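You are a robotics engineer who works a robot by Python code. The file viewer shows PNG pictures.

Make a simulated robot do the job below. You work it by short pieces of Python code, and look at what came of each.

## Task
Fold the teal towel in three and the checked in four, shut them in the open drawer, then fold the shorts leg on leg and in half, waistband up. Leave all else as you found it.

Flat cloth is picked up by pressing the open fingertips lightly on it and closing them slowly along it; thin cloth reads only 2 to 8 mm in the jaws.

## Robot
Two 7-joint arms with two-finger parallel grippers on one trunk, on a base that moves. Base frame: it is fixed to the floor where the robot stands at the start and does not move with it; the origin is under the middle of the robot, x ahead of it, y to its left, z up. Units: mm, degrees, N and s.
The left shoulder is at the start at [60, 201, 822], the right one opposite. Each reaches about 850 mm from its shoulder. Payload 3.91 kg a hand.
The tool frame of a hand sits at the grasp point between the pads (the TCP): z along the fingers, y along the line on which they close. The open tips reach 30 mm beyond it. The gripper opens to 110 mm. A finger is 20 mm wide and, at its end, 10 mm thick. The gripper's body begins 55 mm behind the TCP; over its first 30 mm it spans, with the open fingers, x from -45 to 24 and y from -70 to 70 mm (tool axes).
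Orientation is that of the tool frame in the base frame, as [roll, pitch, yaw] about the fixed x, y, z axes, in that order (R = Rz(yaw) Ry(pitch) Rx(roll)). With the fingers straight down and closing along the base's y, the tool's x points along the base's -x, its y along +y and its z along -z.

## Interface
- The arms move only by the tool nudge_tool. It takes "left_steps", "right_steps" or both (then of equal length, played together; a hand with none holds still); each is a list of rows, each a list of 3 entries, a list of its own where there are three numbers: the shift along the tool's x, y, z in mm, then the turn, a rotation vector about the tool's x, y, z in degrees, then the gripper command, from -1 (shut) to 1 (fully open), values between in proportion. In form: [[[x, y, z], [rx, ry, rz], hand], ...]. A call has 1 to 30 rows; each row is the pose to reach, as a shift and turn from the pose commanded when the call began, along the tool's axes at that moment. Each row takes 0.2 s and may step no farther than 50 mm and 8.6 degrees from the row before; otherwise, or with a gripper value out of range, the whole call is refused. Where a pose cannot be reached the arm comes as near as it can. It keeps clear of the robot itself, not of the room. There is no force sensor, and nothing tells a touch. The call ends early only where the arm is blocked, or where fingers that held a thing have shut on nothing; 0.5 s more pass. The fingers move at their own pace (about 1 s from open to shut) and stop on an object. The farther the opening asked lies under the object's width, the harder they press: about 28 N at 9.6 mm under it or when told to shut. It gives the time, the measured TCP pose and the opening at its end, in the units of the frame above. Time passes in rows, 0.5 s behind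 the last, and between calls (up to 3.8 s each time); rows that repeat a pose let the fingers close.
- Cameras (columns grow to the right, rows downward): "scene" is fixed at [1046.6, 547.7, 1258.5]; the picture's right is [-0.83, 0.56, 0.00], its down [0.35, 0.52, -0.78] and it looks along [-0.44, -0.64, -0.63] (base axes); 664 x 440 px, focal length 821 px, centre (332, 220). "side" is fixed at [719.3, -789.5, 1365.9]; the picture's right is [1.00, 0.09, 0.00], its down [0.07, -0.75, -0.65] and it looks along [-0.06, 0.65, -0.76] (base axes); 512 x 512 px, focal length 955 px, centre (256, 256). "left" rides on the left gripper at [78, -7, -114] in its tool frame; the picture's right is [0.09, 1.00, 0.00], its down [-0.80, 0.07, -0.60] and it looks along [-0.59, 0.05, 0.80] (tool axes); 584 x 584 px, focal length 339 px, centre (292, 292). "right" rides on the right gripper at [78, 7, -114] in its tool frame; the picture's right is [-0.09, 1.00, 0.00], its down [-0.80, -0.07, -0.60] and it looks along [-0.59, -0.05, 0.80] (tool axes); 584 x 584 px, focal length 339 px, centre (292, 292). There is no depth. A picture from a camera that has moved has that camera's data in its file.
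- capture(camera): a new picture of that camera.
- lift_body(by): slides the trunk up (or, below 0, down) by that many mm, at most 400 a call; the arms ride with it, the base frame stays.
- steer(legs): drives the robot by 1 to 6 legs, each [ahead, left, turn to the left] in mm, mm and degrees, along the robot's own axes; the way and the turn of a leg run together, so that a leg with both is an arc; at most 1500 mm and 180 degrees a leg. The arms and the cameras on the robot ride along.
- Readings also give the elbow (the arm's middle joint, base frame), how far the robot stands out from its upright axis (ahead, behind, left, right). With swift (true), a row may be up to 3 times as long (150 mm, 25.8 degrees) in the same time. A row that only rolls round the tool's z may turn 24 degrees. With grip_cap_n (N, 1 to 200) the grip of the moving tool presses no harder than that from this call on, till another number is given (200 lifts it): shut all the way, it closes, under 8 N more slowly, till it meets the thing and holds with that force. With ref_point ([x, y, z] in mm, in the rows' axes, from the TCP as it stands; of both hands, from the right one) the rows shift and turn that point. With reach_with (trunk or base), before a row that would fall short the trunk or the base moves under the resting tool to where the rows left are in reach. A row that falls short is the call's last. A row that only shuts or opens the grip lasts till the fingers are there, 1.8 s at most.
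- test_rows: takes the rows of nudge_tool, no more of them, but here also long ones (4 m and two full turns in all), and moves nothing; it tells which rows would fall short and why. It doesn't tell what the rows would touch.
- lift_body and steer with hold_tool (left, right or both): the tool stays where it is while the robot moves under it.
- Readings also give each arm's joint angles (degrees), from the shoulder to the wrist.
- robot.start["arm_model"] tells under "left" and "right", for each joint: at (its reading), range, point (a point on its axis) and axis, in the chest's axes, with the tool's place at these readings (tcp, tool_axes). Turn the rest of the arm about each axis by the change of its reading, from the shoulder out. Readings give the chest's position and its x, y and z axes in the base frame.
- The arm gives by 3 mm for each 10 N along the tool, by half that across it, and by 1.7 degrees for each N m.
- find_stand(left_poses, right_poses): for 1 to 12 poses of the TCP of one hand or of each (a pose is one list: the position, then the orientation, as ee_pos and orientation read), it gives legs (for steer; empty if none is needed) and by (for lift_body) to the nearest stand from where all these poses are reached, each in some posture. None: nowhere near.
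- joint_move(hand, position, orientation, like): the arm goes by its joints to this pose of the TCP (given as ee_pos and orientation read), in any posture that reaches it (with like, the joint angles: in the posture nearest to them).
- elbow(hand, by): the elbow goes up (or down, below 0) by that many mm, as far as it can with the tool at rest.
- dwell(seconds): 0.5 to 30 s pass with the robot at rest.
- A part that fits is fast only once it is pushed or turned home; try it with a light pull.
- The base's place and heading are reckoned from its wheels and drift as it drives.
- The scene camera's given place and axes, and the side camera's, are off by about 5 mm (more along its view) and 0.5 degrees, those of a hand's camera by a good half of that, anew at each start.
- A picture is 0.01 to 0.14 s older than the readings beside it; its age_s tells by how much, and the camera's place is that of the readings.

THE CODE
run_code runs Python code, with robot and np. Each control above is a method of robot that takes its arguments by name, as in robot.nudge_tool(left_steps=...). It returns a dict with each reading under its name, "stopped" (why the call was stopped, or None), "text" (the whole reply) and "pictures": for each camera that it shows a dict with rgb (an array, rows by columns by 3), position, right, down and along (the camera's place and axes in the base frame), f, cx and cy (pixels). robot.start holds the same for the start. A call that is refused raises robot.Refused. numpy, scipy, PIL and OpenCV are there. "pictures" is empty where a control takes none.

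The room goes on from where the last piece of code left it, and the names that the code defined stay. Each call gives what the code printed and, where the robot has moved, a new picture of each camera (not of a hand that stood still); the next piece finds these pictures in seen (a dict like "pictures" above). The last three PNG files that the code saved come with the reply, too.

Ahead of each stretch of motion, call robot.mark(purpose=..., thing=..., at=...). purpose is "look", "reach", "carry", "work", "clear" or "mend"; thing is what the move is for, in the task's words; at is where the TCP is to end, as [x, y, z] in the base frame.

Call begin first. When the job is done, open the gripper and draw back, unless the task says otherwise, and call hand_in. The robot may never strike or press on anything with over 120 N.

Request:
begin()

```text
The code runs in /workdir/runs/start0.
time: 0.0
left_ee_pos: [506.5, 85.4, 625.9]
left_orientation: [180.0, -0.1, 180.0]
left_width: 110.0
left_joint angles: [-19.2, 51.2, -7.5, 90.1, -19.2, 45.6, 28.6]
left_elbow: [309.0, 193.0, 1050.0]
right_ee_pos: [468.4, -347.1, 626.0]
right_orientation: [179.9, -0.1, -180.0]
right_width: 110.0
right_joint angles: [10.9, 36.5, -9.9, 96.8, -19.7, 42.2, -4.5]
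right_elbow: [258.0, -330.0, 1064.0]
trunk travel left (down, up): [-266.0, 324.0]
robot x, y, heading: [-1.3, -4.6, -0.1]
stands out: [560.0, 290.0, 290.0, 420.0]
chest position: [1.9, -0.6, 821.3]
chest axes: [[1.0, 0.0, -0.0023], [0.0, 1.0, 0.0007], [0.0023, -0.0007, 1.0]]
at 0 s; pictures: scene, right, left, side
```

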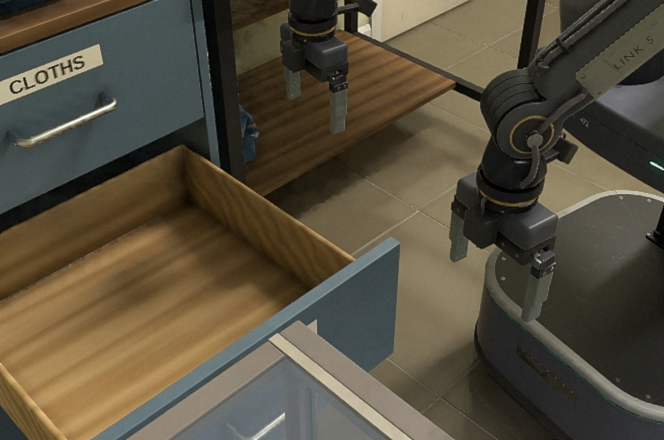

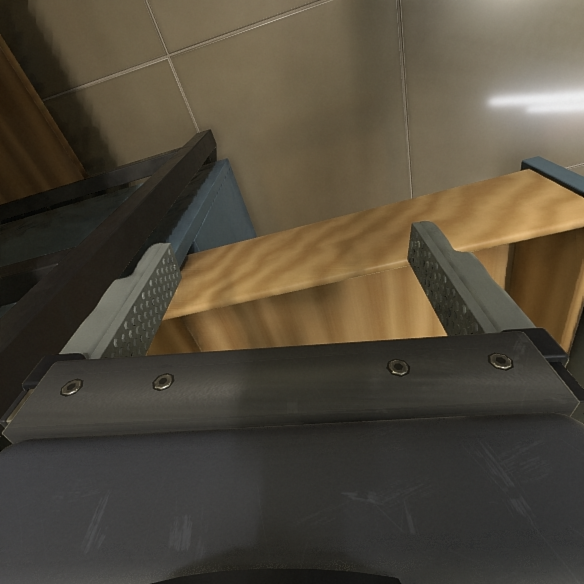

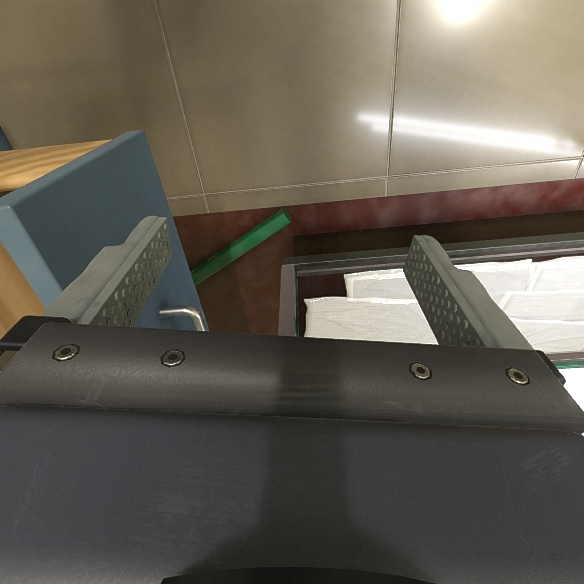

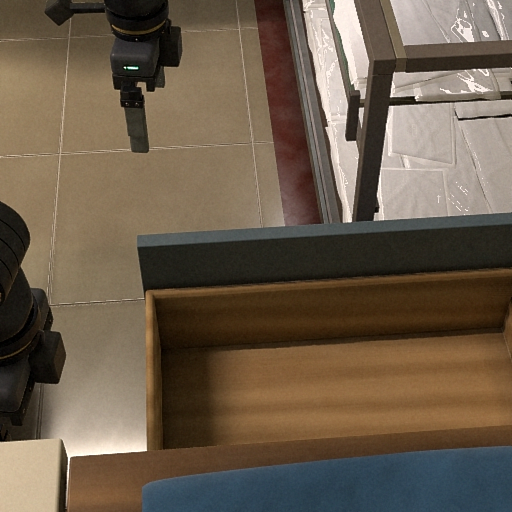

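```python
import os, json
print(os.getcwd(), os.listdir('.'))
for k,v in robot.start.items():
    if k not in ('pictures',): print(k, v)
for k,p in robot.start['pictures'].items():
    print(k, {a:b for a,b in p.items() if a!='rgb'})
print([m for m in dir(robot) if not m.startswith('_')])
from PIL import Image
for k in ['scene','side']:
    im=Image.fromarray(robot.start['pictures'][k]['rgb']); im.resize((im.width*2,im.height*2),Image.LANCZOS).save(f'{k}0.png')
```

```text
/workdir/runs/start0 ['now.json', '.link', '.new', '.mark', '.shown', 'printed.txt', 'pics']
stopped None
text time: 0.0
left_ee_pos: [506.5, 85.4, 625.9]
left_orientation: [180.0, -0.1, 180.0]
left_width: 110.0
left_joint angles: [-19.2, 51.2, -7.5, 90.1, -19.2, 45.6, 28.6]
left_elbow: [309.0, 193.0, 1050.0]
right_ee_pos: [468.4, -347.1, 626.0]
right_orientation: [179.9, -0.1, -180.0]
right_width: 110.0
right_joint angles: [10.9, 36.5, -9.9, 96.8, -19.7, 42.2, -4.5]
right_elbow: [258.0, -330.0, 1064.0]
trunk travel left (down, up): [-266.0, 324.0]
robot x, y, heading: [-1.3, -4.6, -0.1]
stands out: [560.0, 290.0, 290.0, 420.0]
chest position: [1.9, -0.6, 821.3]
chest axes: [[1.0, 0.0, -0.0023], [0.0, 1.0, 0.0007], [0.0023, -0.0007, 1.0]]
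time 0.0
left_ee_pos [506.5, 85.4, 625.9]
left_orientation [180.0, -0.1, 180.0]
left_width 110.0
left_joint angles [-19.2, 51.2, -7.5, 90.1, -19.2, 45.6, 28.6]
left_elbow [309.0, 193.0, 1050.0]
right_ee_pos [468.4, -347.1, 626.0]
right_orientation [179.9, -0.1, -180.0]
right_width 110.0
right_joint angles [10.9, 36.5, -9.9, 96.8, -19.7, 42.2, -4.5]
right_elbow [258.0, -330.0, 1064.0]
trunk travel left (down, up) [-266.0, 324.0]
robot x, y, heading [-1.3, -4.6, -0.1]
stands out [560.0, 290.0, 290.0, 420.0]
chest position [1.9, -0.6, 821.3]
chest axes [[1.0, 0.0, -0.0023], [0.0, 1.0, 0.0007], [0.0023, -0.0007, 1.0]]
arm_model {'left': {'at': [-19.24, 51.19, -7.46, 90.09, -19.24, 45.61, 28.63], 'range': [[-129.0, 129.0], [-84.0, 118.0], [-147.0, 147.0], [2.0, 152.0], [-164.0, 164.0], [-115.0, 115.0], [-172.0, 172.0]], 'point': [[58.4, 146.7, -150.9], [58.1, 202.0, 0.2], [132.5, 199.3, 69.0], [306.2, 193.2, 229.6], [369.1, 159.0, 160.0], [502.8, 86.4, 12.1], [503.1, 86.3, -57.9]], 'axis': [[-0.0022, 0.3435, 0.9391], [0.3303, 0.8867, -0.3236], [-0.7342, 0.0258, -0.6785], [0.2504, 0.9391, -0.2352], [-0.63, 0.3426, 0.697], [0.4787, 0.878, 0.0012], [-0.0037, 0.0007, 1.0]], 'slides': [False, False, False, False, False, False, False], 'tcp': [503.6, 86.2, -192.9], 'tool_axes': [[-1.0, -0.0005, -0.0037], [-0.0005, 1.0, -0.0007], [0.0037, -0.0007, -1.0]]}, 'right': {'at': [10.94, 36.54, -9.88, 96.8, -19.67, 42.16, -4.5], 'range': [[-129.0, 129.0], [-84.0, 118.0], [-147.0, 147.0], [2.0, 152.0], [-164.0, 164.0], [-115.0, 115.0], [-172.0, 172.0]], 'point': [[58.4, -145.8, -150.7], [58.1, -200.8, 0.5], [117.2, -239.5, 73.3], [255.1, -329.7, 243.0], [322.2, -334.9, 169.3], [464.7, -346.2, 12.5], [465.0, -346.2, -57.5]], 'axis': [[0.0022, 0.3423, -0.9396], [0.1889, 0.9225, 0.3365], [0.5829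, -0.3811, 0.7176], [0.3218, 0.9192, 0.2268], [0.6718, -0.0529, -0.7388], [0.0784, 0.9969, -0.0001], [0.0037, -0.0004, -1.0]], 'slides': [False, False, False, False, False, False, False], 'tcp': [465.5, -346.2, -192.5], 'tool_axes': [[-1.0, 0.0, -0.0037], [0.0, 1.0, -0.0004], [0.0037, -0.0004, -1.0]]}}
scene {'position': array([1046.6,  547.7, 1258.5]), 'right': array([-0.8273,  0.5618,  0.    ]), 'down': array([ 0.3548,  0.5225, -0.7753]), 'along': array([-0.4355, -0.6414, -0.6316]), 'f': 821.1, 'cx': 332.0, 'cy': 220.0, 'age_s': 0.105}
right {'position': array([ 390.3, -339.8,  740.4]), 'right': array([ 8.800e-02,  9.961e-01, -3.000e-04]), 'down': array([ 0.8016, -0.0706,  0.5938]), 'along': array([ 0.5914, -0.0524, -0.8046]), 'f': 339.3, 'cx': 292.0, 'cy': 292.0, 'age_s': 0.084}
left {'position': array([428. ,  78.4, 739.3]), 'right': array([-8.840e-02,  9.961e-01, -3.000e-04]), 'down': array([0.8015, 0.0713, 0.5938]), 'along': array([ 0.5914,  0.0522, -0.8046]), 'f': 339.3, 'cx': 292.0, 'cy': 292.0, 'age_s': 0.12}
side {'position': array([ 719.3, -789.5, 1365.9]), 'right': array([0.9955, 0.0949, 0.    ]), 'down': array([ 0.0717, -0.7527, -0.6544]), 'along': array([-0.0621,  0.6515, -0.7561]), 'f': 955.4, 'cx': 256.0, 'cy': 256.0, 'age_s': 0.11}
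['Refused', 'start']
at 0 s; pictures: scene0.png, side0.png
```

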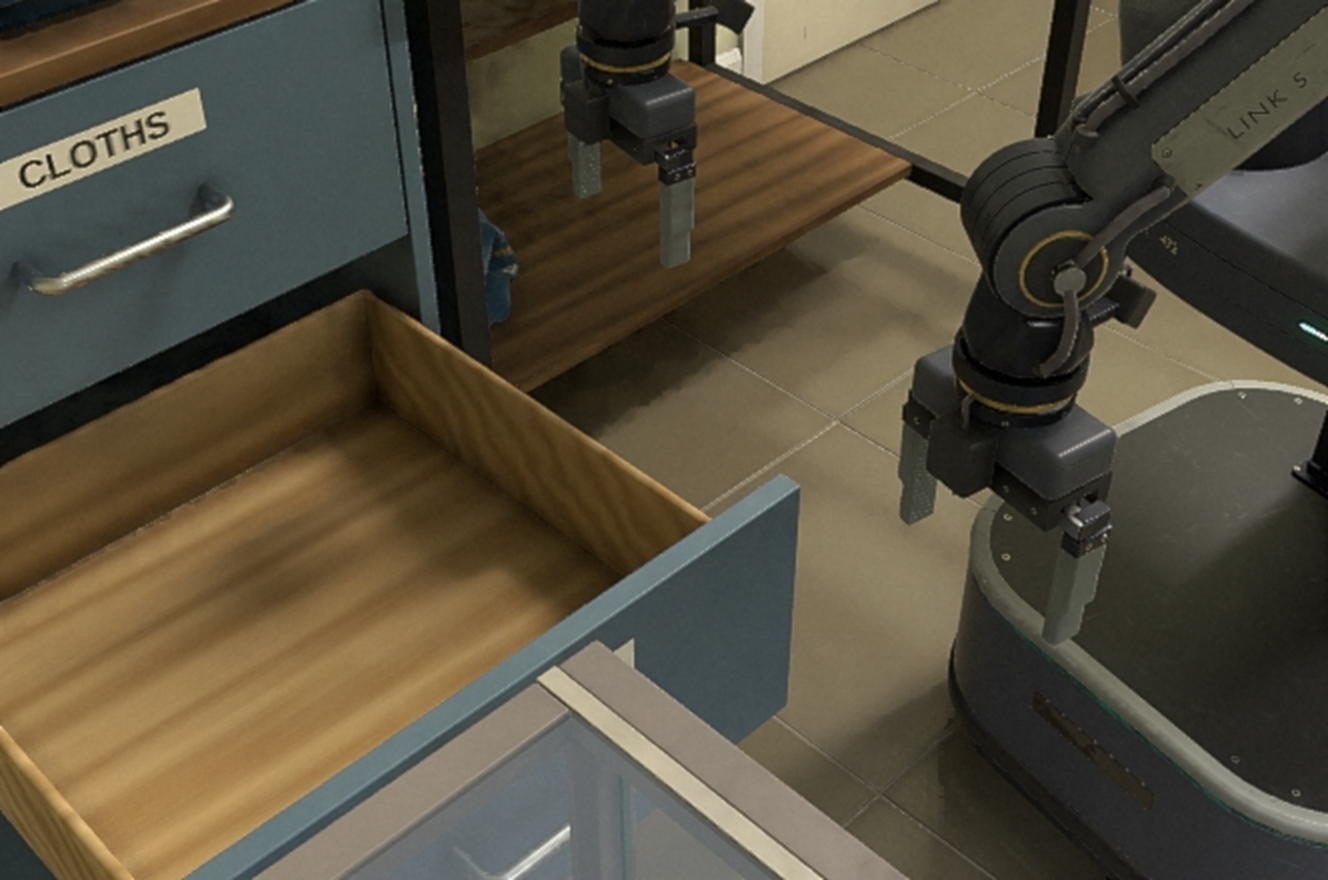

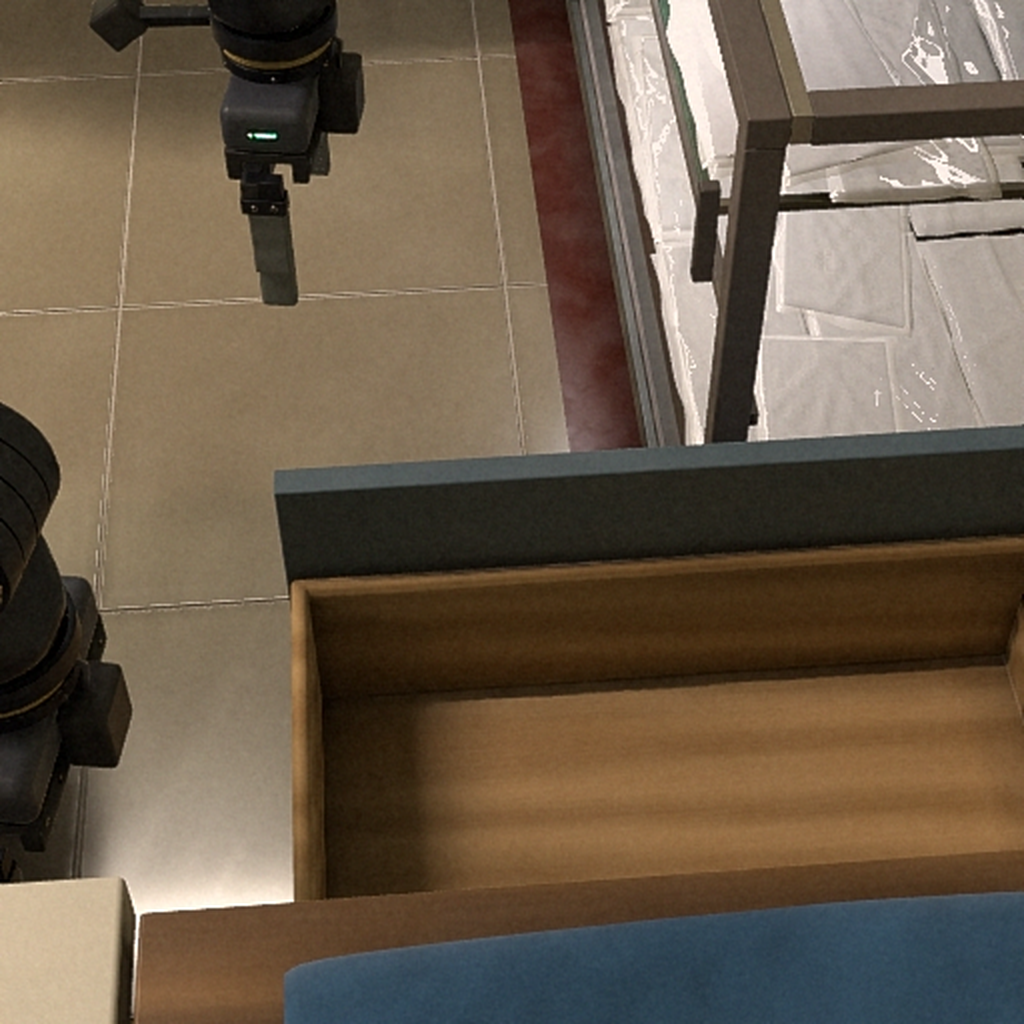

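```python
import numpy as np, cv2
from scipy.spatial.transform import Rotation as Ro
np.set_printoptions(precision=1, suppress=True)
def ray(p,u,v):
    d=np.array(p['along'])+np.array(p['right'])*(u-p['cx'])/p['f']+np.array(p['down'])*(v-p['cy'])/p['f']
    return np.array(p['position'],float), d/np.linalg.norm(d)
def onz(p,u,v,z):
    o,d=ray(p,u,v); return o+d*(z-o[2])/d[2]
def tri(*obs):
    A=np.zeros((3,3));b=np.zeros(3);rs=[]
    for p,u,v in obs:
        o,d=ray(p,u,v);M=np.eye(3)-np.outer(d,d);A+=M;b+=M@o;rs.append((o,M))
    x=np.linalg.solve(A,b)
    return x,[round(float(np.linalg.norm(M@(x-o))),1) for o,M in rs]
def proj(p,X):
    d=np.array(X,float)-np.array(p['position']); z=d@np.array(p['along'])
    return np.stack([p['cx']+p['f']*(d@np.array(p['right']))/z, p['cy']+p['f']*(d@np.array(p['down']))/z],-1)
P0=robot.start['pictures']
sc,sd=P0['scene'],P0['side']
print('drawer front top corner inner',tri((sc,391,237.5),(sd,138,246),(P0['right'],522,161)))
print('outer',tri((sc,400,243),(sd,137.5,236),(P0['left'],143,131)))
print('case corner',tri((sc,298,321),(sd,374,61)))
print('box front corner top',tri((sc,355,260),(sd,146,291)))
print('box back corner top', [onz(sc,183,145,z) for z in (480,500,520,540)])
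for z in (700,750,800,850,900):
    print(z,'chest corner',onz(sd,70,457,z),onz(sd,512,426,z),'table corner',onz(sd,62,439,z), onz(sd,0,441,z), 'scene top edge',onz(sc,0,42,z),onz(sc,120,0,z))
print('floor pts', onz(sd,285,225,0),onz(sd,255,0,0), onz(sd,322,222,0),onz(sd,284,0,0))
```

```text
drawer front top corner inner (array([ 494.1, -128.7,  515.4]), [5.6, 60.8, 61.7])
outer (array([499.9, -46. , 529.2]), [42.5, 8.6, 45.0])
case corner (array([769.9,  85.4, 698.6]), [1.2, 1.2])
box front corner top (array([ 540.1, -123.9,  510.9]), [11.8, 11.8])
box back corner top [array([ 605.4, -550.5,  480. ]), array([ 616.8, -522.3,  500. ]), array([ 628.1, -494.1,  520. ]), array([ 639.4, -465.9,  540. ])]
700 chest corner [ 539.9 -435.9  700. ] [ 885.2 -375.1  700. ] table corner [ 530.  -420.8  700. ] [ 481.7 -427.2  700. ] scene top edge [ 832.2 -635.3  700. ] [ 629. -673.  700.]
750 chest corner [ 553.3 -462.4  750. ] [ 872.8 -406.2  750. ] table corner [ 544.3 -448.5  750. ] [ 499.6 -454.4  750. ] scene top edge [ 851.4 -529.4  750. ] [ 666.4 -563.7  750. ]
800 chest corner [ 566.8 -489.   800. ] [ 860.3 -437.3  800. ] table corner [ 558.5 -476.2  800. ] [ 517.4 -481.6  800. ] scene top edge [ 870.6 -423.5  800. ] [ 703.7 -454.4  800. ]
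850 chest corner [ 580.3 -515.5  850. ] [ 847.8 -468.4  850. ] table corner [ 572.7 -503.8  850. ] [ 535.2 -508.8  850. ] scene top edge [ 889.8 -317.6  850. ] [ 741.1 -345.1  850. ]
900 chest corner [ 593.8 -542.1  900. ] [ 835.4 -499.6  900. ] table corner [ 586.9 -531.5  900. ] [ 553.1 -536.   900. ] scene top edge [ 909.  -211.7  900. ] [ 778.5 -235.9  900. ]
floor pts [655.7 472.2   0. ] [ 525.6 1216.9    0. ] [727. 487.   0.] [ 596.7 1223.7    0. ]
at 0 s; pictures: none, as the robot has not moved
```

```python
L0,R0=P0['left'],P0['right']
print('inner sc+sd',tri((sc,391,237.5),(sd,138,246)))
print('outer sc+sd',tri((sc,400,243),(sd,137.5,236)))
print('outer sc+L',tri((sc,400,243),(L0,143,131)))
print('inner sc+L',tri((sc,391,237.5),(L0,128,132)))
print('inner sc+R',tri((sc,391,237.5),(R0,522,161)))
print('outer sc+R',tri((sc,400,243),(R0,538,156)))
print('L+R', tri((L0,143,131),(R0,538,156)))
for k in ['left','right']:
    im=Image.fromarray(P0[k]['rgb']); im.resize((im.width*2,im.height*2),Image.LANCZOS).save(f'{k}0.png')
```

```text
inner sc+sd (array([519. , -90.6, 557.2]), [0.2, 0.2])
outer sc+sd (array([515.7, -75.4, 556.9]), [0.3, 0.3])
outer sc+L (array([496.6, -41.8, 537.2]), [43.5, 43.5])
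inner sc+L (array([499.4, -55. , 534.9]), [46.4, 46.4])
inner sc+R (array([ 468.8, -168.1,  477.8]), [10.5, 10.5])
outer sc+R (array([ 465.5, -154. ,  475. ]), [12.6, 12.6])
L+R (array([518.2, -74.1, 343.6]), [0.8, 0.8])
at 0 s; pictures: left0.png, right0.png
```

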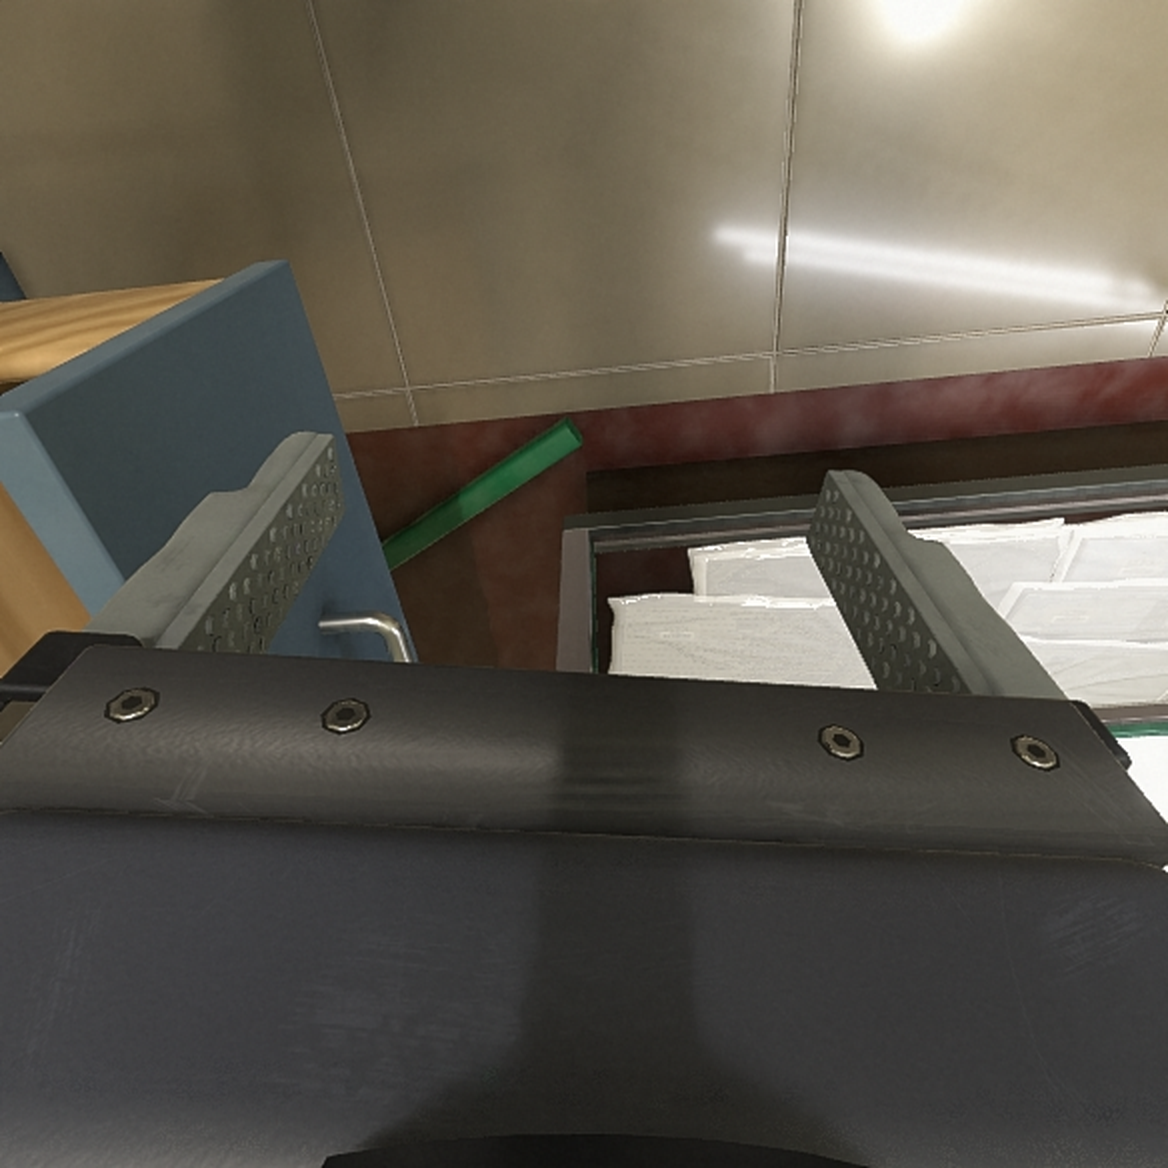

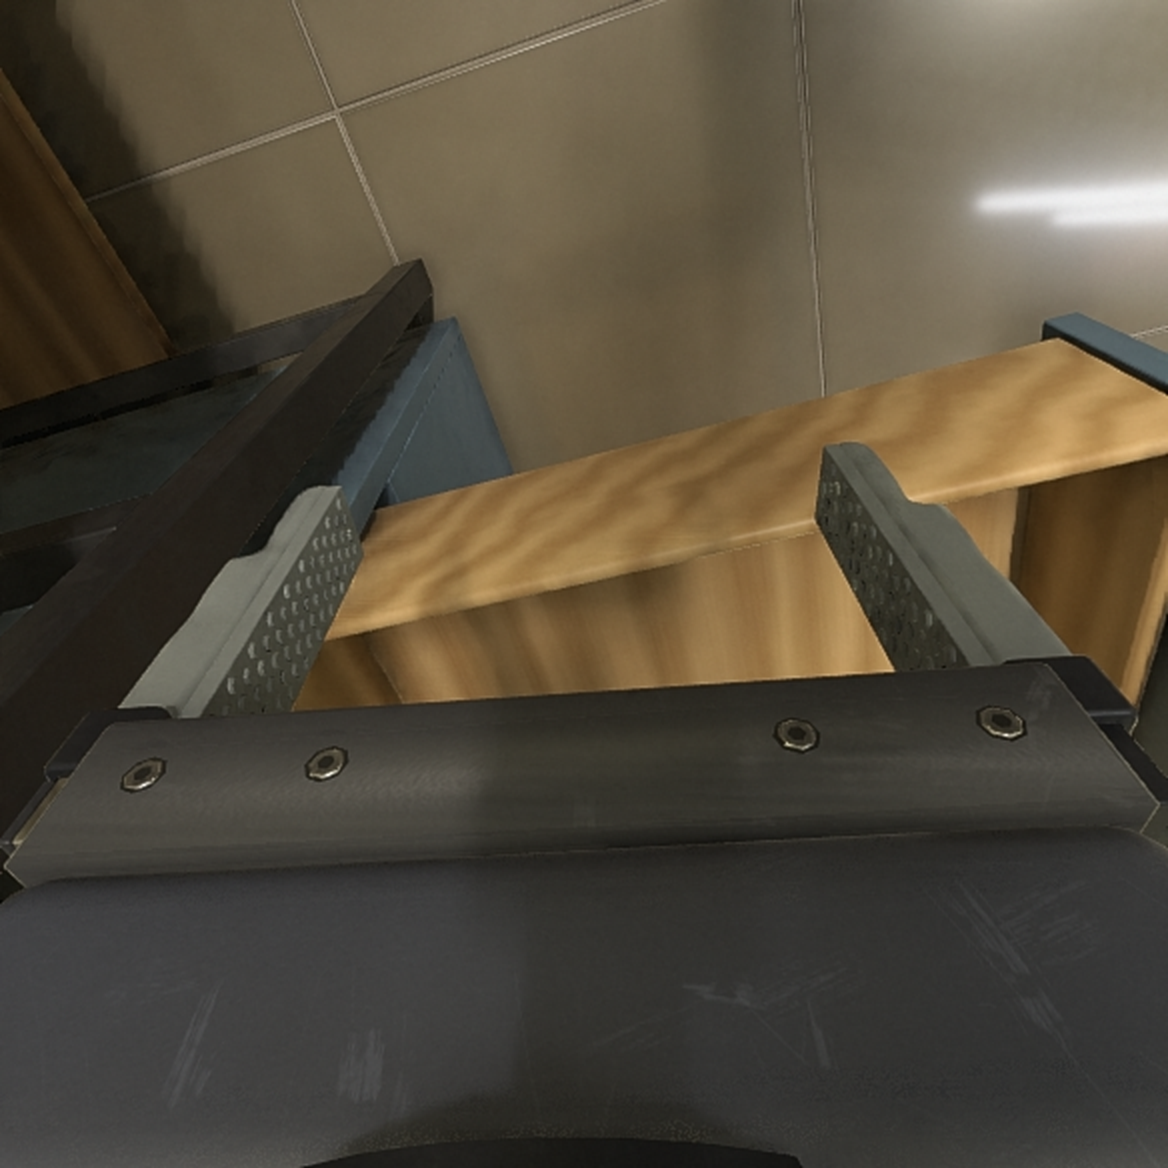

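```python
a=onz(sd,138,236,557); b=onz(sd,512,213,557); print(a,b,np.degrees(np.arctan2(b[1]-a[1],b[0]-a[0])))
th=np.arctan2(b[1]-a[1],b[0]-a[0]); ex=np.array([np.cos(th),np.sin(th),0]); ey=np.array([-np.sin(th),np.cos(th),0])
def onplane(p,u,v,n,c):
    o,d=ray(p,u,v); return o+d*(c-o@n)/(d@n)
print('leg foot R', onz(R0,212,130,0), onz(R0,217,160,0))
# chest top front edge: seen in both
for z in (780,790,800,810,820):
    A=onz(sd,70,457,z);B=onz(sc,0,43,z);C=onz(sc,120,0,z); print(z,A@ey,B@ey,C@ey)
f=onz(R0,212,130,0); c=f@ey
print(c,[onplane(sc,u,v,ey,c) for u,v in ((545,0),(535,50),(232,0),(245,180))])
print([ (onplane(sc,u,v,ey,c)@ex).round() for u,v in ((545,0),(535,50),(232,0),(245,180))])
```

```text
[516.  -75.2 557. ] [943.5   1.8 557. ] 10.212351166731313
leg foot R [ 518.2 -512.3    0. ] [ 576.3 -515.1    0. ]
780 -570.3001729240184 -608.9260343861372 -612.3750926124942
790 -576.0045894082319 -588.8133882990722 -592.1903658937398
800 -581.7090058924456 -568.7007422120075 -572.0056391749852
810 -587.4134223766592 -548.5880961249428 -551.8209124562306
820 -593.1178388608729 -528.4754500378781 -531.6361857374761
-596.0942200321111 [array([-387.3, -675.5,  442.9]), array([-381.2, -674.4,  315.8]), array([ 509.7, -513.9,  729. ]), array([ 513.3, -513.2,  391.2])]
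[np.float64(-501.0), np.float64(-495.0), np.float64(411.0), np.float64(414.0)]
at 0 s; pictures: none, as the robot has not moved
```

```python
lib = r'''
import numpy as np, cv2
from PIL import Image
from scipy.spatial.transform import Rotation as Ro, Slerp
HEAD=-79.8
RT=Ro.from_euler('z',HEAD,degrees=True).as_matrix()   # table frame -> base
def toT(p): return np.asarray(p,float)@RT
def toB(p): return np.asarray(p,float)@RT.T
def camT(p):
    q=dict(p)
    for k in ('position','right','down','along'): q[k]=toT(p[k])
    return q
DOWN=np.diag([-1.,1.,-1.])
def Rd(yaw=0,tilt=0,roll=0):
    # fingers down; tilt>0 swings the fingers toward the hand's ahead (away from the camera side); roll>0 swings them to the hand's left; then yaw
    return (Ro.from_euler('z',yaw,degrees=True)*Ro.from_euler('x',roll,degrees=True)*Ro.from_euler('y',-tilt,degrees=True)).as_matrix()@DOWN
S={'cmd':{}, 'g':{'left':1.,'right':1.}, 'last':None}
def meas(r,h):
    return toT(r[h+'_ee_pos']), RT.T@Ro.from_euler('xyz',r[h+'_orientation'],degrees=True).as_matrix()
def sync(r,hands=('left','right')):
    S['last']=r
    for h in hands: S['cmd'][h]=meas(r,h)
def poseB(p,R): return [float(v) for v in toB(p)]+[float(v) for v in Ro.from_matrix(RT@R).as_euler('xyz',degrees=True)]
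def report(r):
    print('t',r.get('time'),'stopped:',r.get('stopped'))
    for h in ('left','right'):
        if h+'_ee_pos' not in r: continue
        p,R=meas(r,h); c=S['cmd'][h]
        print(' ',h,'T',p.round(1),'cmd-meas',(c[0]-p).round(1),'ang',round(float(np.degrees(Ro.from_matrix(R.T@c[1]).magnitude())),1),'w',r[h+'_width'],'q',r[h+'_joint angles'],'elb',toT(r[h+'_elbow']).round())
    if 'chest position' in r: print('  chest',toT(r['chest position']).round(),'base',r.get('robot x, y, heading'))
def rows_of(h,seq):
    p0,R0=S['cmd'][h]
    return [[[float(v) for v in R0.T@(np.asarray(p,float)-p0)],[float(v) for v in Ro.from_matrix(R0.T@R).as_rotvec(degrees=True)],float(np.clip(g,-1,1))] for p,R,g in seq]
def gw(w): return w/55.-1
def cur(h): return (S['cmd'][h][0].copy(),S['cmd'][h][1].copy(),S['g'][h])
def ease(t,a=0.25):
    # trapezoid speed profile
    if a<=0: return t
    v=1/(1-a)
    return v*t*t/(2*a) if t<a else (1-v*(1-t)**2/(2*a) if t>1-a else v*(t-a/2))
def need(a,b,step=42,deg=7.5,e=0.25):
    d=np.linalg.norm(np.asarray(b[0])-a[0]); an=np.degrees(Ro.from_matrix(a[1].T@b[1]).magnitude())
    return int(max(1,np.ceil(max(d/step,an/deg)/(1-e))))
def line(a,b,n,e=0.25):
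    sl=Slerp([0,1],Ro.from_matrix([a[1],b[1]])); out=[]
    for i in range(1,n+1):
        t=min(1.,max(0.,ease(i/n,e)))
        out.append((np.asarray(a[0],float)*(1-t)+np.asarray(b[0],float)*t,sl(t).as_matrix(),a[2]*(1-t)+b[2]*t))
    return out
def play(L=None,R=None,test=False,quiet=False,**kw):
    seqs={h:s for h,s in (('left',L),('right',R)) if s}
    n=max(len(s) for s in seqs.values())
    seqs={h:list(s)+[s[-1]]*(n-len(s)) for h,s in seqs.items()}
    if test:
        k=max(1,int(np.ceil(n/30)))
        idx=list(range(n-1,-1,-k))[::-1]
        r=robot.test_rows(**{h+'_steps':rows_of(h,[s[i] for i in idx]) for h,s in seqs.items()})
        print(r['text'][:900]); return r
    for i in range(0,n,30):
        r=robot.nudge_tool(**{h+'_steps':rows_of(h,s[i:i+30]) for h,s in seqs.items()},**kw)
        for h,s in seqs.items():
            e=s[i:i+30][-1]; S['cmd'][h]=(np.asarray(e[0],float),e[1]); S['g'][h]=e[2]
        S['last']=r
        if r['stopped']:
            report(r); print(r['text']); sync(r,seqs.keys()); raise RuntimeError('stopped')
    if not quiet: report(r)
    return r
def goto(L=None,R=None,step=42,deg=7.5,**kw):
    t={h:x for h,x in (('left',L),('right',R)) if x is not None}
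    n=max(need(cur(h),x,step,deg) for h,x in t.items())
    s={h:line(cur(h),x,n) for h,x in t.items()}
    return play(s.get('left'),s.get('right'),**kw)
def mark(purpose,thing,p): robot.mark(purpose=purpose,thing=thing,at=[float(round(v,1)) for v in toB(p)])
def cap(c):
    return camT(robot.capture(camera=c)['pictures'][c])
def save(p,name,s=2,box=None):
    a=p['rgb'] if isinstance(p,dict) else p
    im=Image.fromarray(a)
    if box: im=im.crop(box)
    im.resize((int(im.width*s),int(im.height*s)),Image.LANCZOS).save(name)
'''
open('lib.py','w').write(lib); exec(lib)
sync(robot.start); report(robot.start)
robot.mark(purpose='look',thing='towels and shorts on the table',at=[468,-347,906])
r=robot.lift_body(by=280); sync(r); report(r)
Lp=(toT([470,200,1170]),Rd(-HEAD,20),1.); Rp=(toT([470,-200,1170]),Rd(-HEAD,20),1.)
goto(Lp,Rp,test=True)
```

```text
t 0.0 stopped: None
  left T [  5.6 513.6 625.9] cmd-meas [0. 0. 0.] ang 0.0 w 110.0 q [-19.2, 51.2, -7.5, 90.1, -19.2, 45.6, 28.6] elb [-135.  338. 1050.]
  right T [424.6 399.5 626. ] cmd-meas [0. 0. 0.] ang 0.0 w 110.0 q [10.9, 36.5, -9.9, 96.8, -19.7, 42.2, -4.5] elb [ 370.  195. 1064.]
  chest [  1.   2. 821.] base [-1.3, -4.6, -0.1]
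t 3.9 stopped: None
  left T [  5.6 514.  905.1] cmd-meas [0. 0. 0.] ang 0.0 w 110.0 q [-19.2, 51.2, -7.5, 90.1, -19.2, 45.6, 28.6] elb [-134.  338. 1330.]
  right T [425.1 399.8 905.4] cmd-meas [0. 0. 0.] ang 0.0 w 110.0 q [10.9, 36.5, -10.0, 96.8, -19.5, 42.2, -4.7] elb [ 370.  195. 1343.]
  chest [   1.    2. 1101.] base [-1.3, -4.6, -0.1]
every row is in reach
at 4 s; pictures: scene, right, left, side
```

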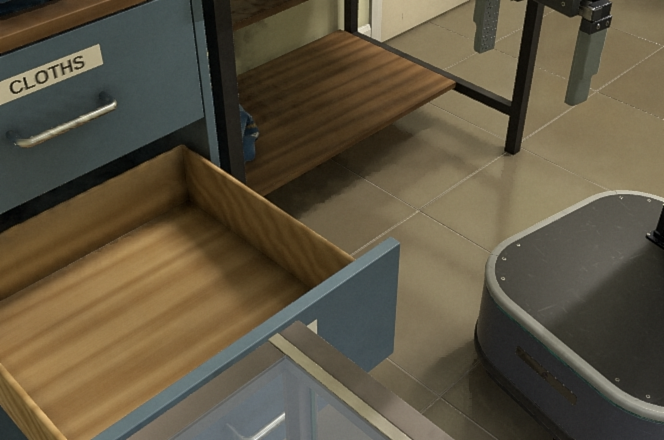

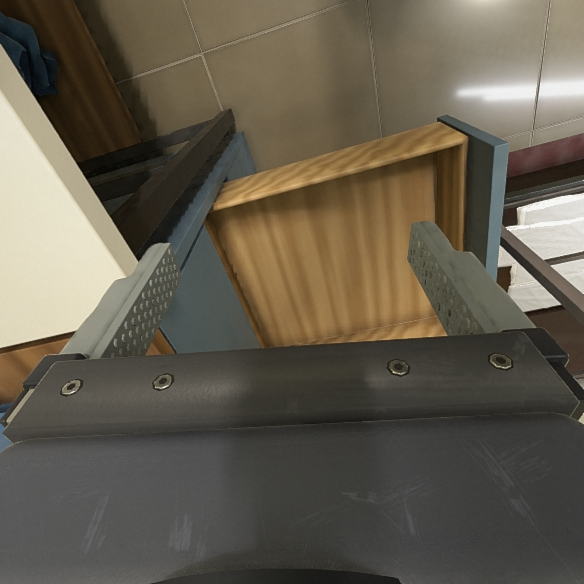

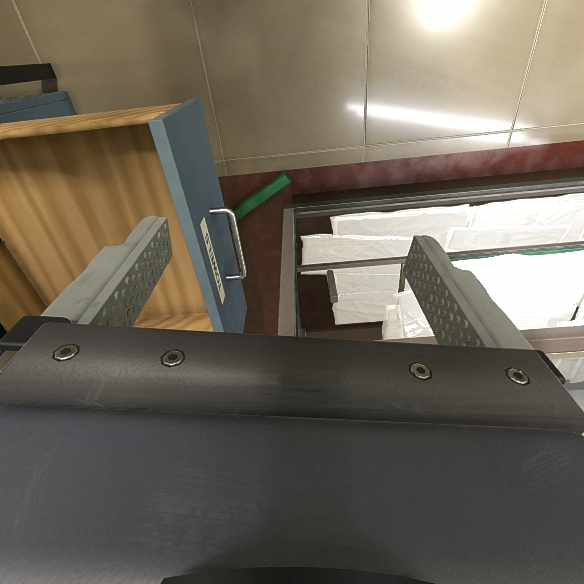

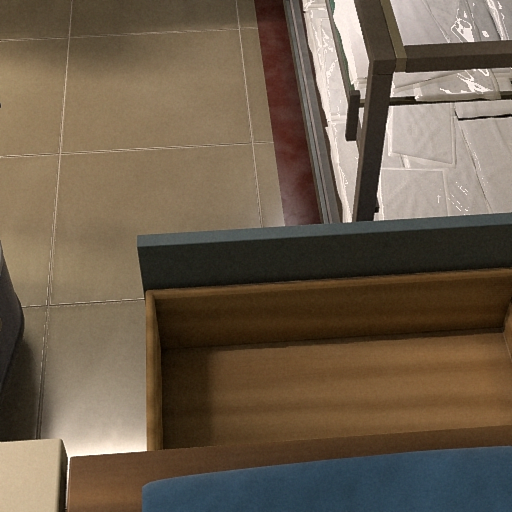

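```python
print('far leg foot',toT(onz(seen['scene'],513,153,0)))
D1={k:camT(v) for k,v in seen.items()}
mark('look','towels and shorts on the table',[470,-200,1170])
goto(Lp,Rp)
r=robot.steer(legs=[[0,0,-79.7]]); sync(r); report(r); print(r['text'])
```

```text
far leg foot [ 613.5 -502.3    0. ]
t 7.1 stopped: None
  left T [-114.9  497.7 1170.5] cmd-meas [ 1.3  0.3 -0.5] ang 0.3 w 110.0 q [-23.6, 8.5, -9.8, 97.9, -25.1, 60.1, 20.5] elb [-274.  157. 1422.]
  right T [ 278.3  426.  1171. ] cmd-meas [ 1.7  1.1 -1. ] ang 0.3 w 110.0 q [-18.4, 8.5, -3.1, 98.0, -27.1, 60.8, 22.5] elb [ 315.   52. 1420.]
  chest [   0.    1. 1101.] base [-1.3, -4.6, -0.1]
t 10.7 stopped: None
  left T [ 472.9  193.  1170.5] cmd-meas [0. 0. 0.] ang 0.0 w 110.0 q [-23.6, 8.5, -9.8, 97.9, -25.2, 60.1, 20.5] elb [ 111.  295. 1422.]
  right T [ 465.3 -206.4 1171. ] cmd-meas [0. 0. 0.] ang 0.0 w 110.0 q [-18.3, 8.4, -3.1, 98.0, -27.1, 60.8, 22.5] elb [ 102. -303. 1420.]
  chest [   2.   -0. 1101.] base [2.6, -2.2, -80.7]
time: 10.7
left_ee_pos: [273.7, -431.2, 1170.5]
left_orientation: [-179.8, 20.1, 99.2]
left_width: 110.0
left_joint angles: [-23.6, 8.5, -9.8, 97.9, -25.2, 60.1, 20.5]
left_elbow: [310.0, -57.0, 1422.0]
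right_ee_pos: [-120.7, -494.5, 1171.0]
right_orientation: [-179.8, 20.2, 99.3]
right_width: 110.0
right_joint angles: [-18.3, 8.4, -3.1, 98.0, -27.1, 60.8, 22.5]
right_elbow: [-280.0, -154.0, 1420.0]
trunk travel left (down, up): [-545.0, 45.0]
robot x, y, heading: [2.6, -2.2, -80.7]
stands out: [490.0, 290.0, 360.0, 370.0]
chest position: [0.1, -1.6, 1100.7]
chest axes: [[0.1608, -0.987, -0.0014], [0.987, 0.1608, 0.0002], [0.0, -0.0014, 1.0]]
at 11 s; pictures: scene, right, left, side
```

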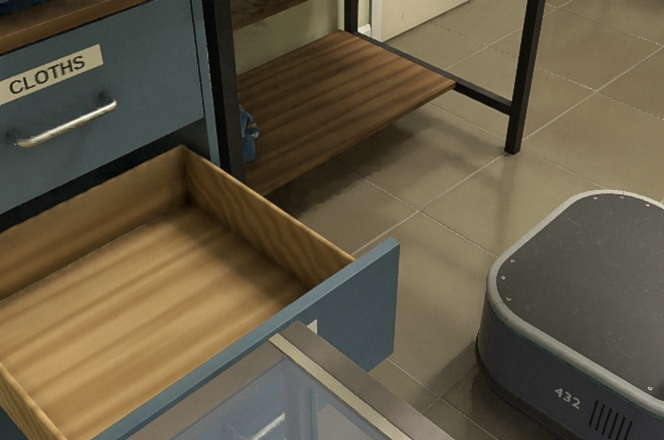

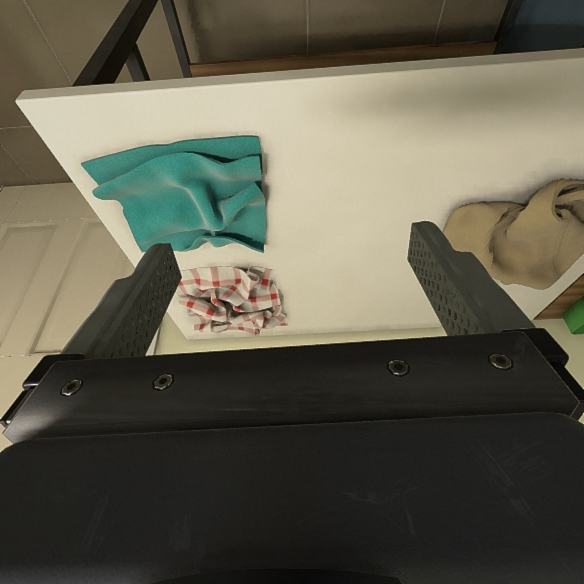

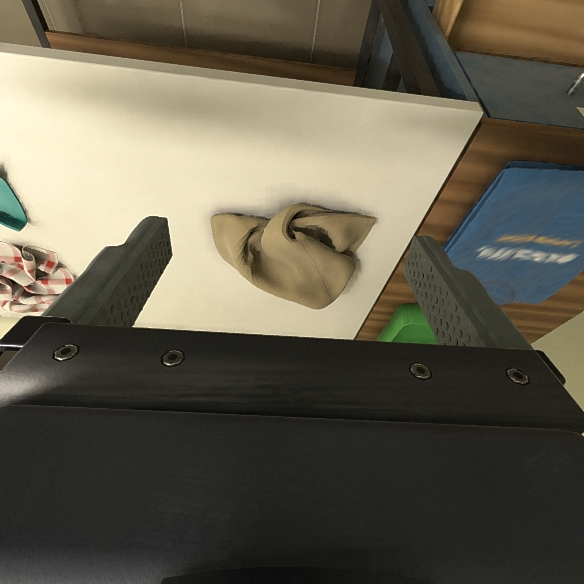

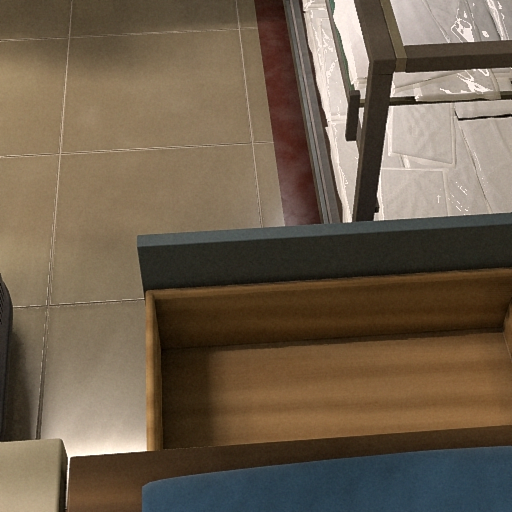

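```python
V1={k:camT(v) for k,v in seen.items()}
save(V1['right'],'a.png',4,(60,110,320,350))
save(V1['left'],'b.png',5,(190,180,400,330))
print('teal corner', tri((V1['right'],264,252),(V1['left'],21,231)))
print('shorts tip', tri((V1['right'],447,211),(V1['left'],212,215)))
print('table corner', tri((V1['left'],483,110),(V1['side'],62,439)))
def ortho(p,z,X=(520,1300),Y=(-600,600),s=1.0,grid=True):
    # picture up = +X (away from the robot), picture left = +Y
    xs=np.arange(X[1],X[0],-1/s); ys=np.arange(Y[1],Y[0],-1/s)
    G=np.stack([*np.meshgrid(xs,ys,indexing='ij'),np.full((len(xs),len(ys)),z)],-1)
    uv=proj(p,G).astype(np.float32)
    im=cv2.remap(p['rgb'],uv[...,0]-0.5,uv[...,1]-0.5,cv2.INTER_CUBIC)
    im=np.ascontiguousarray(im)
    if grid:
        gs=50 if s>1.2 else 100
        ov=im.copy()
        for x in range(int(np.ceil(X[0]/gs))*gs,int(X[1]),gs):
            r_=int(round((X[1]-x)*s)); cv2.line(ov,(0,r_),(im.shape[1],r_),(0,0,255),1)
        for y in range(int(np.ceil(Y[0]/gs))*gs,int(Y[1]),gs):
            c_=int(round((Y[1]-y)*s)); cv2.line(ov,(c_,0),(c_,im.shape[0]),(0,0,255),1)
        im=cv2.addWeighted(im,0.75,ov,0.25,0)
        for x in range(int(np.ceil(X[0]/gs))*gs,int(X[1]),gs):
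            cv2.putText(im,str(x),(2,int(round((X[1]-x)*s))-2),0,0.45,(255,0,0),1,cv2.LINE_AA)
        for y in range(int(np.ceil(Y[0]/gs))*gs,int(Y[1]),gs):
            cv2.putText(im,str(y),(int(round((Y[1]-y)*s))+2,12),0,0.45,(255,0,0),1,cv2.LINE_AA)
    return im
a=ortho(V1['right'],796,(520,1400),(-650,700));b=ortho(V1['left'],796,(520,1400),(-650,700))
a[:,:700]=b[:,:700]
save(a,'c.png',1)
```

```text
teal corner (array([ 844.1, -288.5,  833.7]), [2.0, 2.0])
shorts tip (array([815.3,  53.6, 793.3]), [1.9, 1.9])
table corner (array([576.7, 452.4, 797.7]), [16.0, 16.0])
at 11 s; pictures: a.png, b.png, c.png
```

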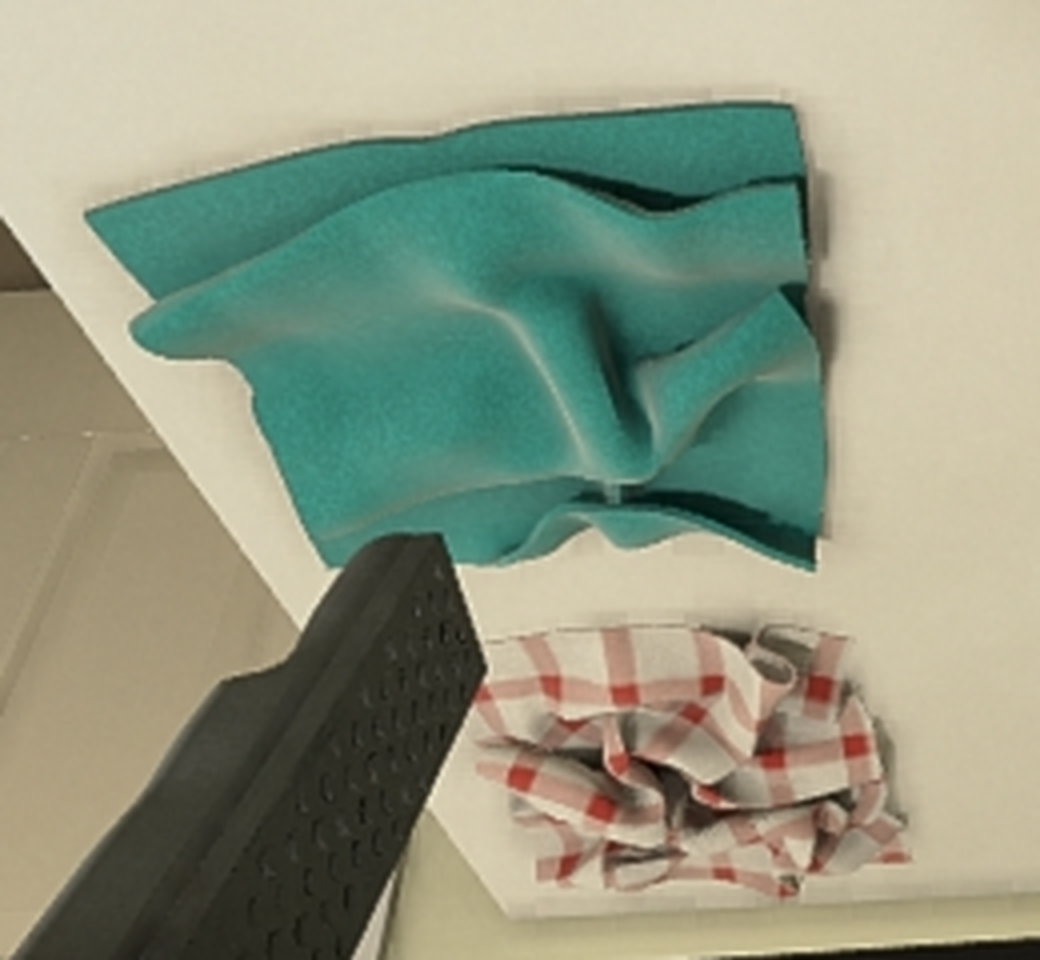

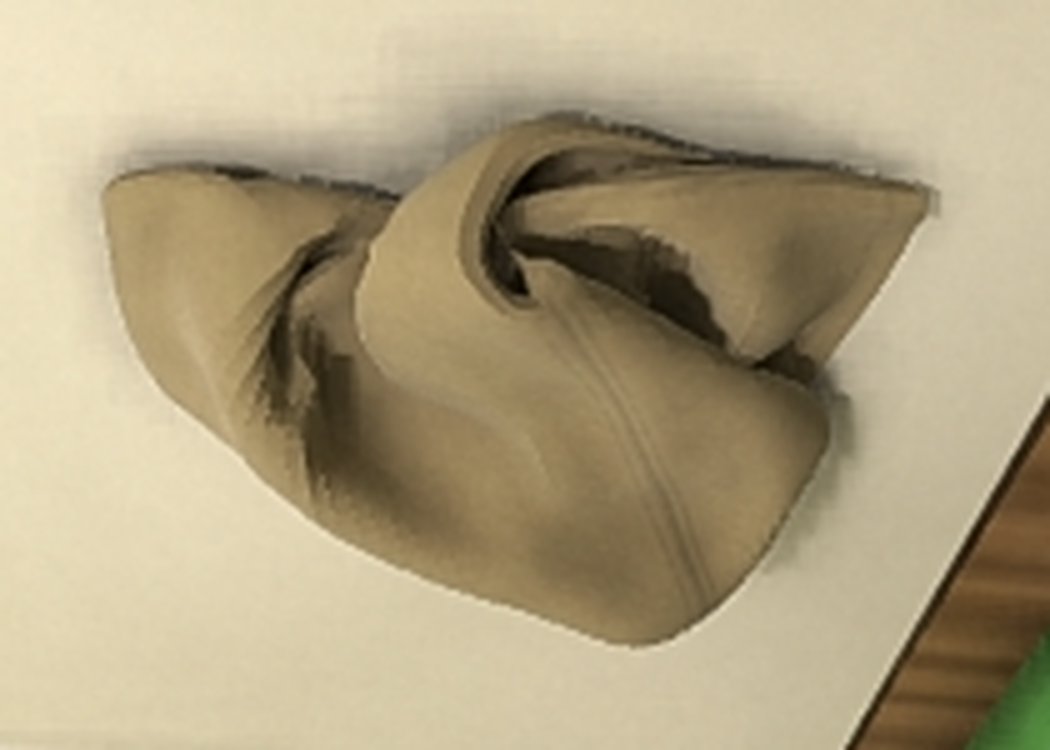

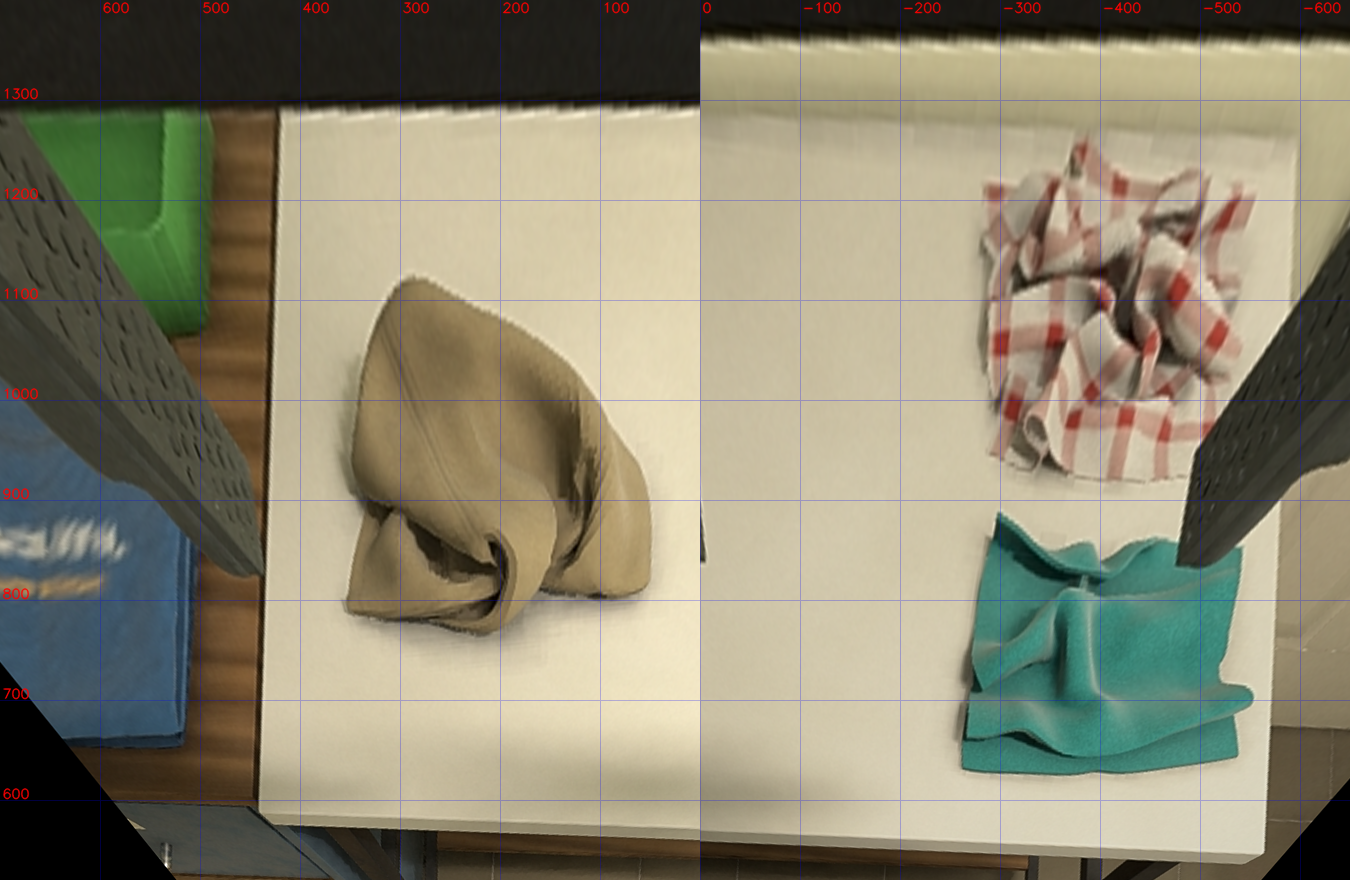

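```python
A=onz(V1['right'],16,100,796);B=onz(V1['left'],483,111,796);print(A,B,np.degrees(np.arctan2(B[0]-A[0],B[1]-A[1])))
raw1=dict(seen)
HEAD=-82.1; RT=Ro.from_euler('z',HEAD,degrees=True).as_matrix()
V1={k:camT(v) for k,v in raw1.items()}
sync(S['last'])
print('table corners',onz(V1['right'],16,100,796),onz(V1['left'],483,111,796),onz(V1['right'],188,339,796))
print('teal near corners',onz(V1['right'],81.3,163.5,798),onz(V1['right'],258.5,136,798))
def base(r=None):
    r=r or S['last']; x,y,h=r['robot x, y, heading']; p=toT([x,y,0]); return p[0],p[1],h-HEAD
def drive(*targets,**kw):
    x,y,h=base(); legs=[]
    for X,Y,H in targets:
        d=np.array([X-x,Y-y]); dh=H-h; a=np.radians(h); t=np.radians(dh)
        d=np.array([np.cos(a)*d[0]+np.sin(a)*d[1],-np.sin(a)*d[0]+np.cos(a)*d[1]])
        if abs(t)>1e-3:
            M=np.array([[np.sin(t),-(1-np.cos(t))],[1-np.cos(t),np.sin(t)]])/t
            d=np.linalg.solve(M,d)
        legs.append([float(d[0]),float(d[1]),float(dh)]); x,y,h=X,Y,H
    print('legs',np.round(legs,1))
    r=robot.steer(legs=legs,**kw); sync(r); report(r); print('base T',np.round(base(),1),'out',r['stands out']); return r
print(base())
def Rg(yaw=0,tilt=0,side=0):
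    # yaw about the fingers first, then tilt toward +X (tilt>0) and toward +Y (side>0) in the table frame
    return (Ro.from_euler('x',side,degrees=True)*Ro.from_euler('y',-tilt,degrees=True)*Ro.from_euler('z',yaw,degrees=True)).as_matrix()@DOWN
mark('reach','teal towel',[700,-370,1170])
r=drive((235,-170,0))
V2={k:camT(v) for k,v in r['pictures'].items()}; print(V2.keys())
```

```text
[ 546.  -561.1  796. ] [586.1 439.5 796. ] 2.2993419074950063
table corners [ 568.  -538.7  796. ] [568.  462.6 796. ] [1279.7 -542.2  796. ]
teal near corners [ 663.5 -508.6  798. ] [ 639.8 -235.4  798. ]
(np.float64(2.536476638820861), np.float64(2.27294660313788), 1.3999999999999915)
legs [[ 230.3 -175.1   -1.4]]
t 13.1 stopped: None
  left T [ 702.    24.2 1170.3] cmd-meas [0. 0. 0.] ang 0.0 w 110.0 q [-23.5, 8.5, -9.8, 97.8, -25.1, 60.1, 20.4] elb [ 338.  119. 1422.]
  right T [ 703.  -375.3 1170.7] cmd-meas [0. 0. 0.] ang 0.0 w 110.0 q [-18.3, 8.5, -3.1, 97.9, -27.1, 60.8, 22.5] elb [ 341. -479. 1420.]
  chest [ 235. -179. 1101.] base [-148.6, -254.2, -81.9]
base T [ 231.4 -182.1    0.2] out [490.0, 290.0, 360.0, 370.0]
dict_keys([])
at 13 s; pictures: scene, right, left, side
```

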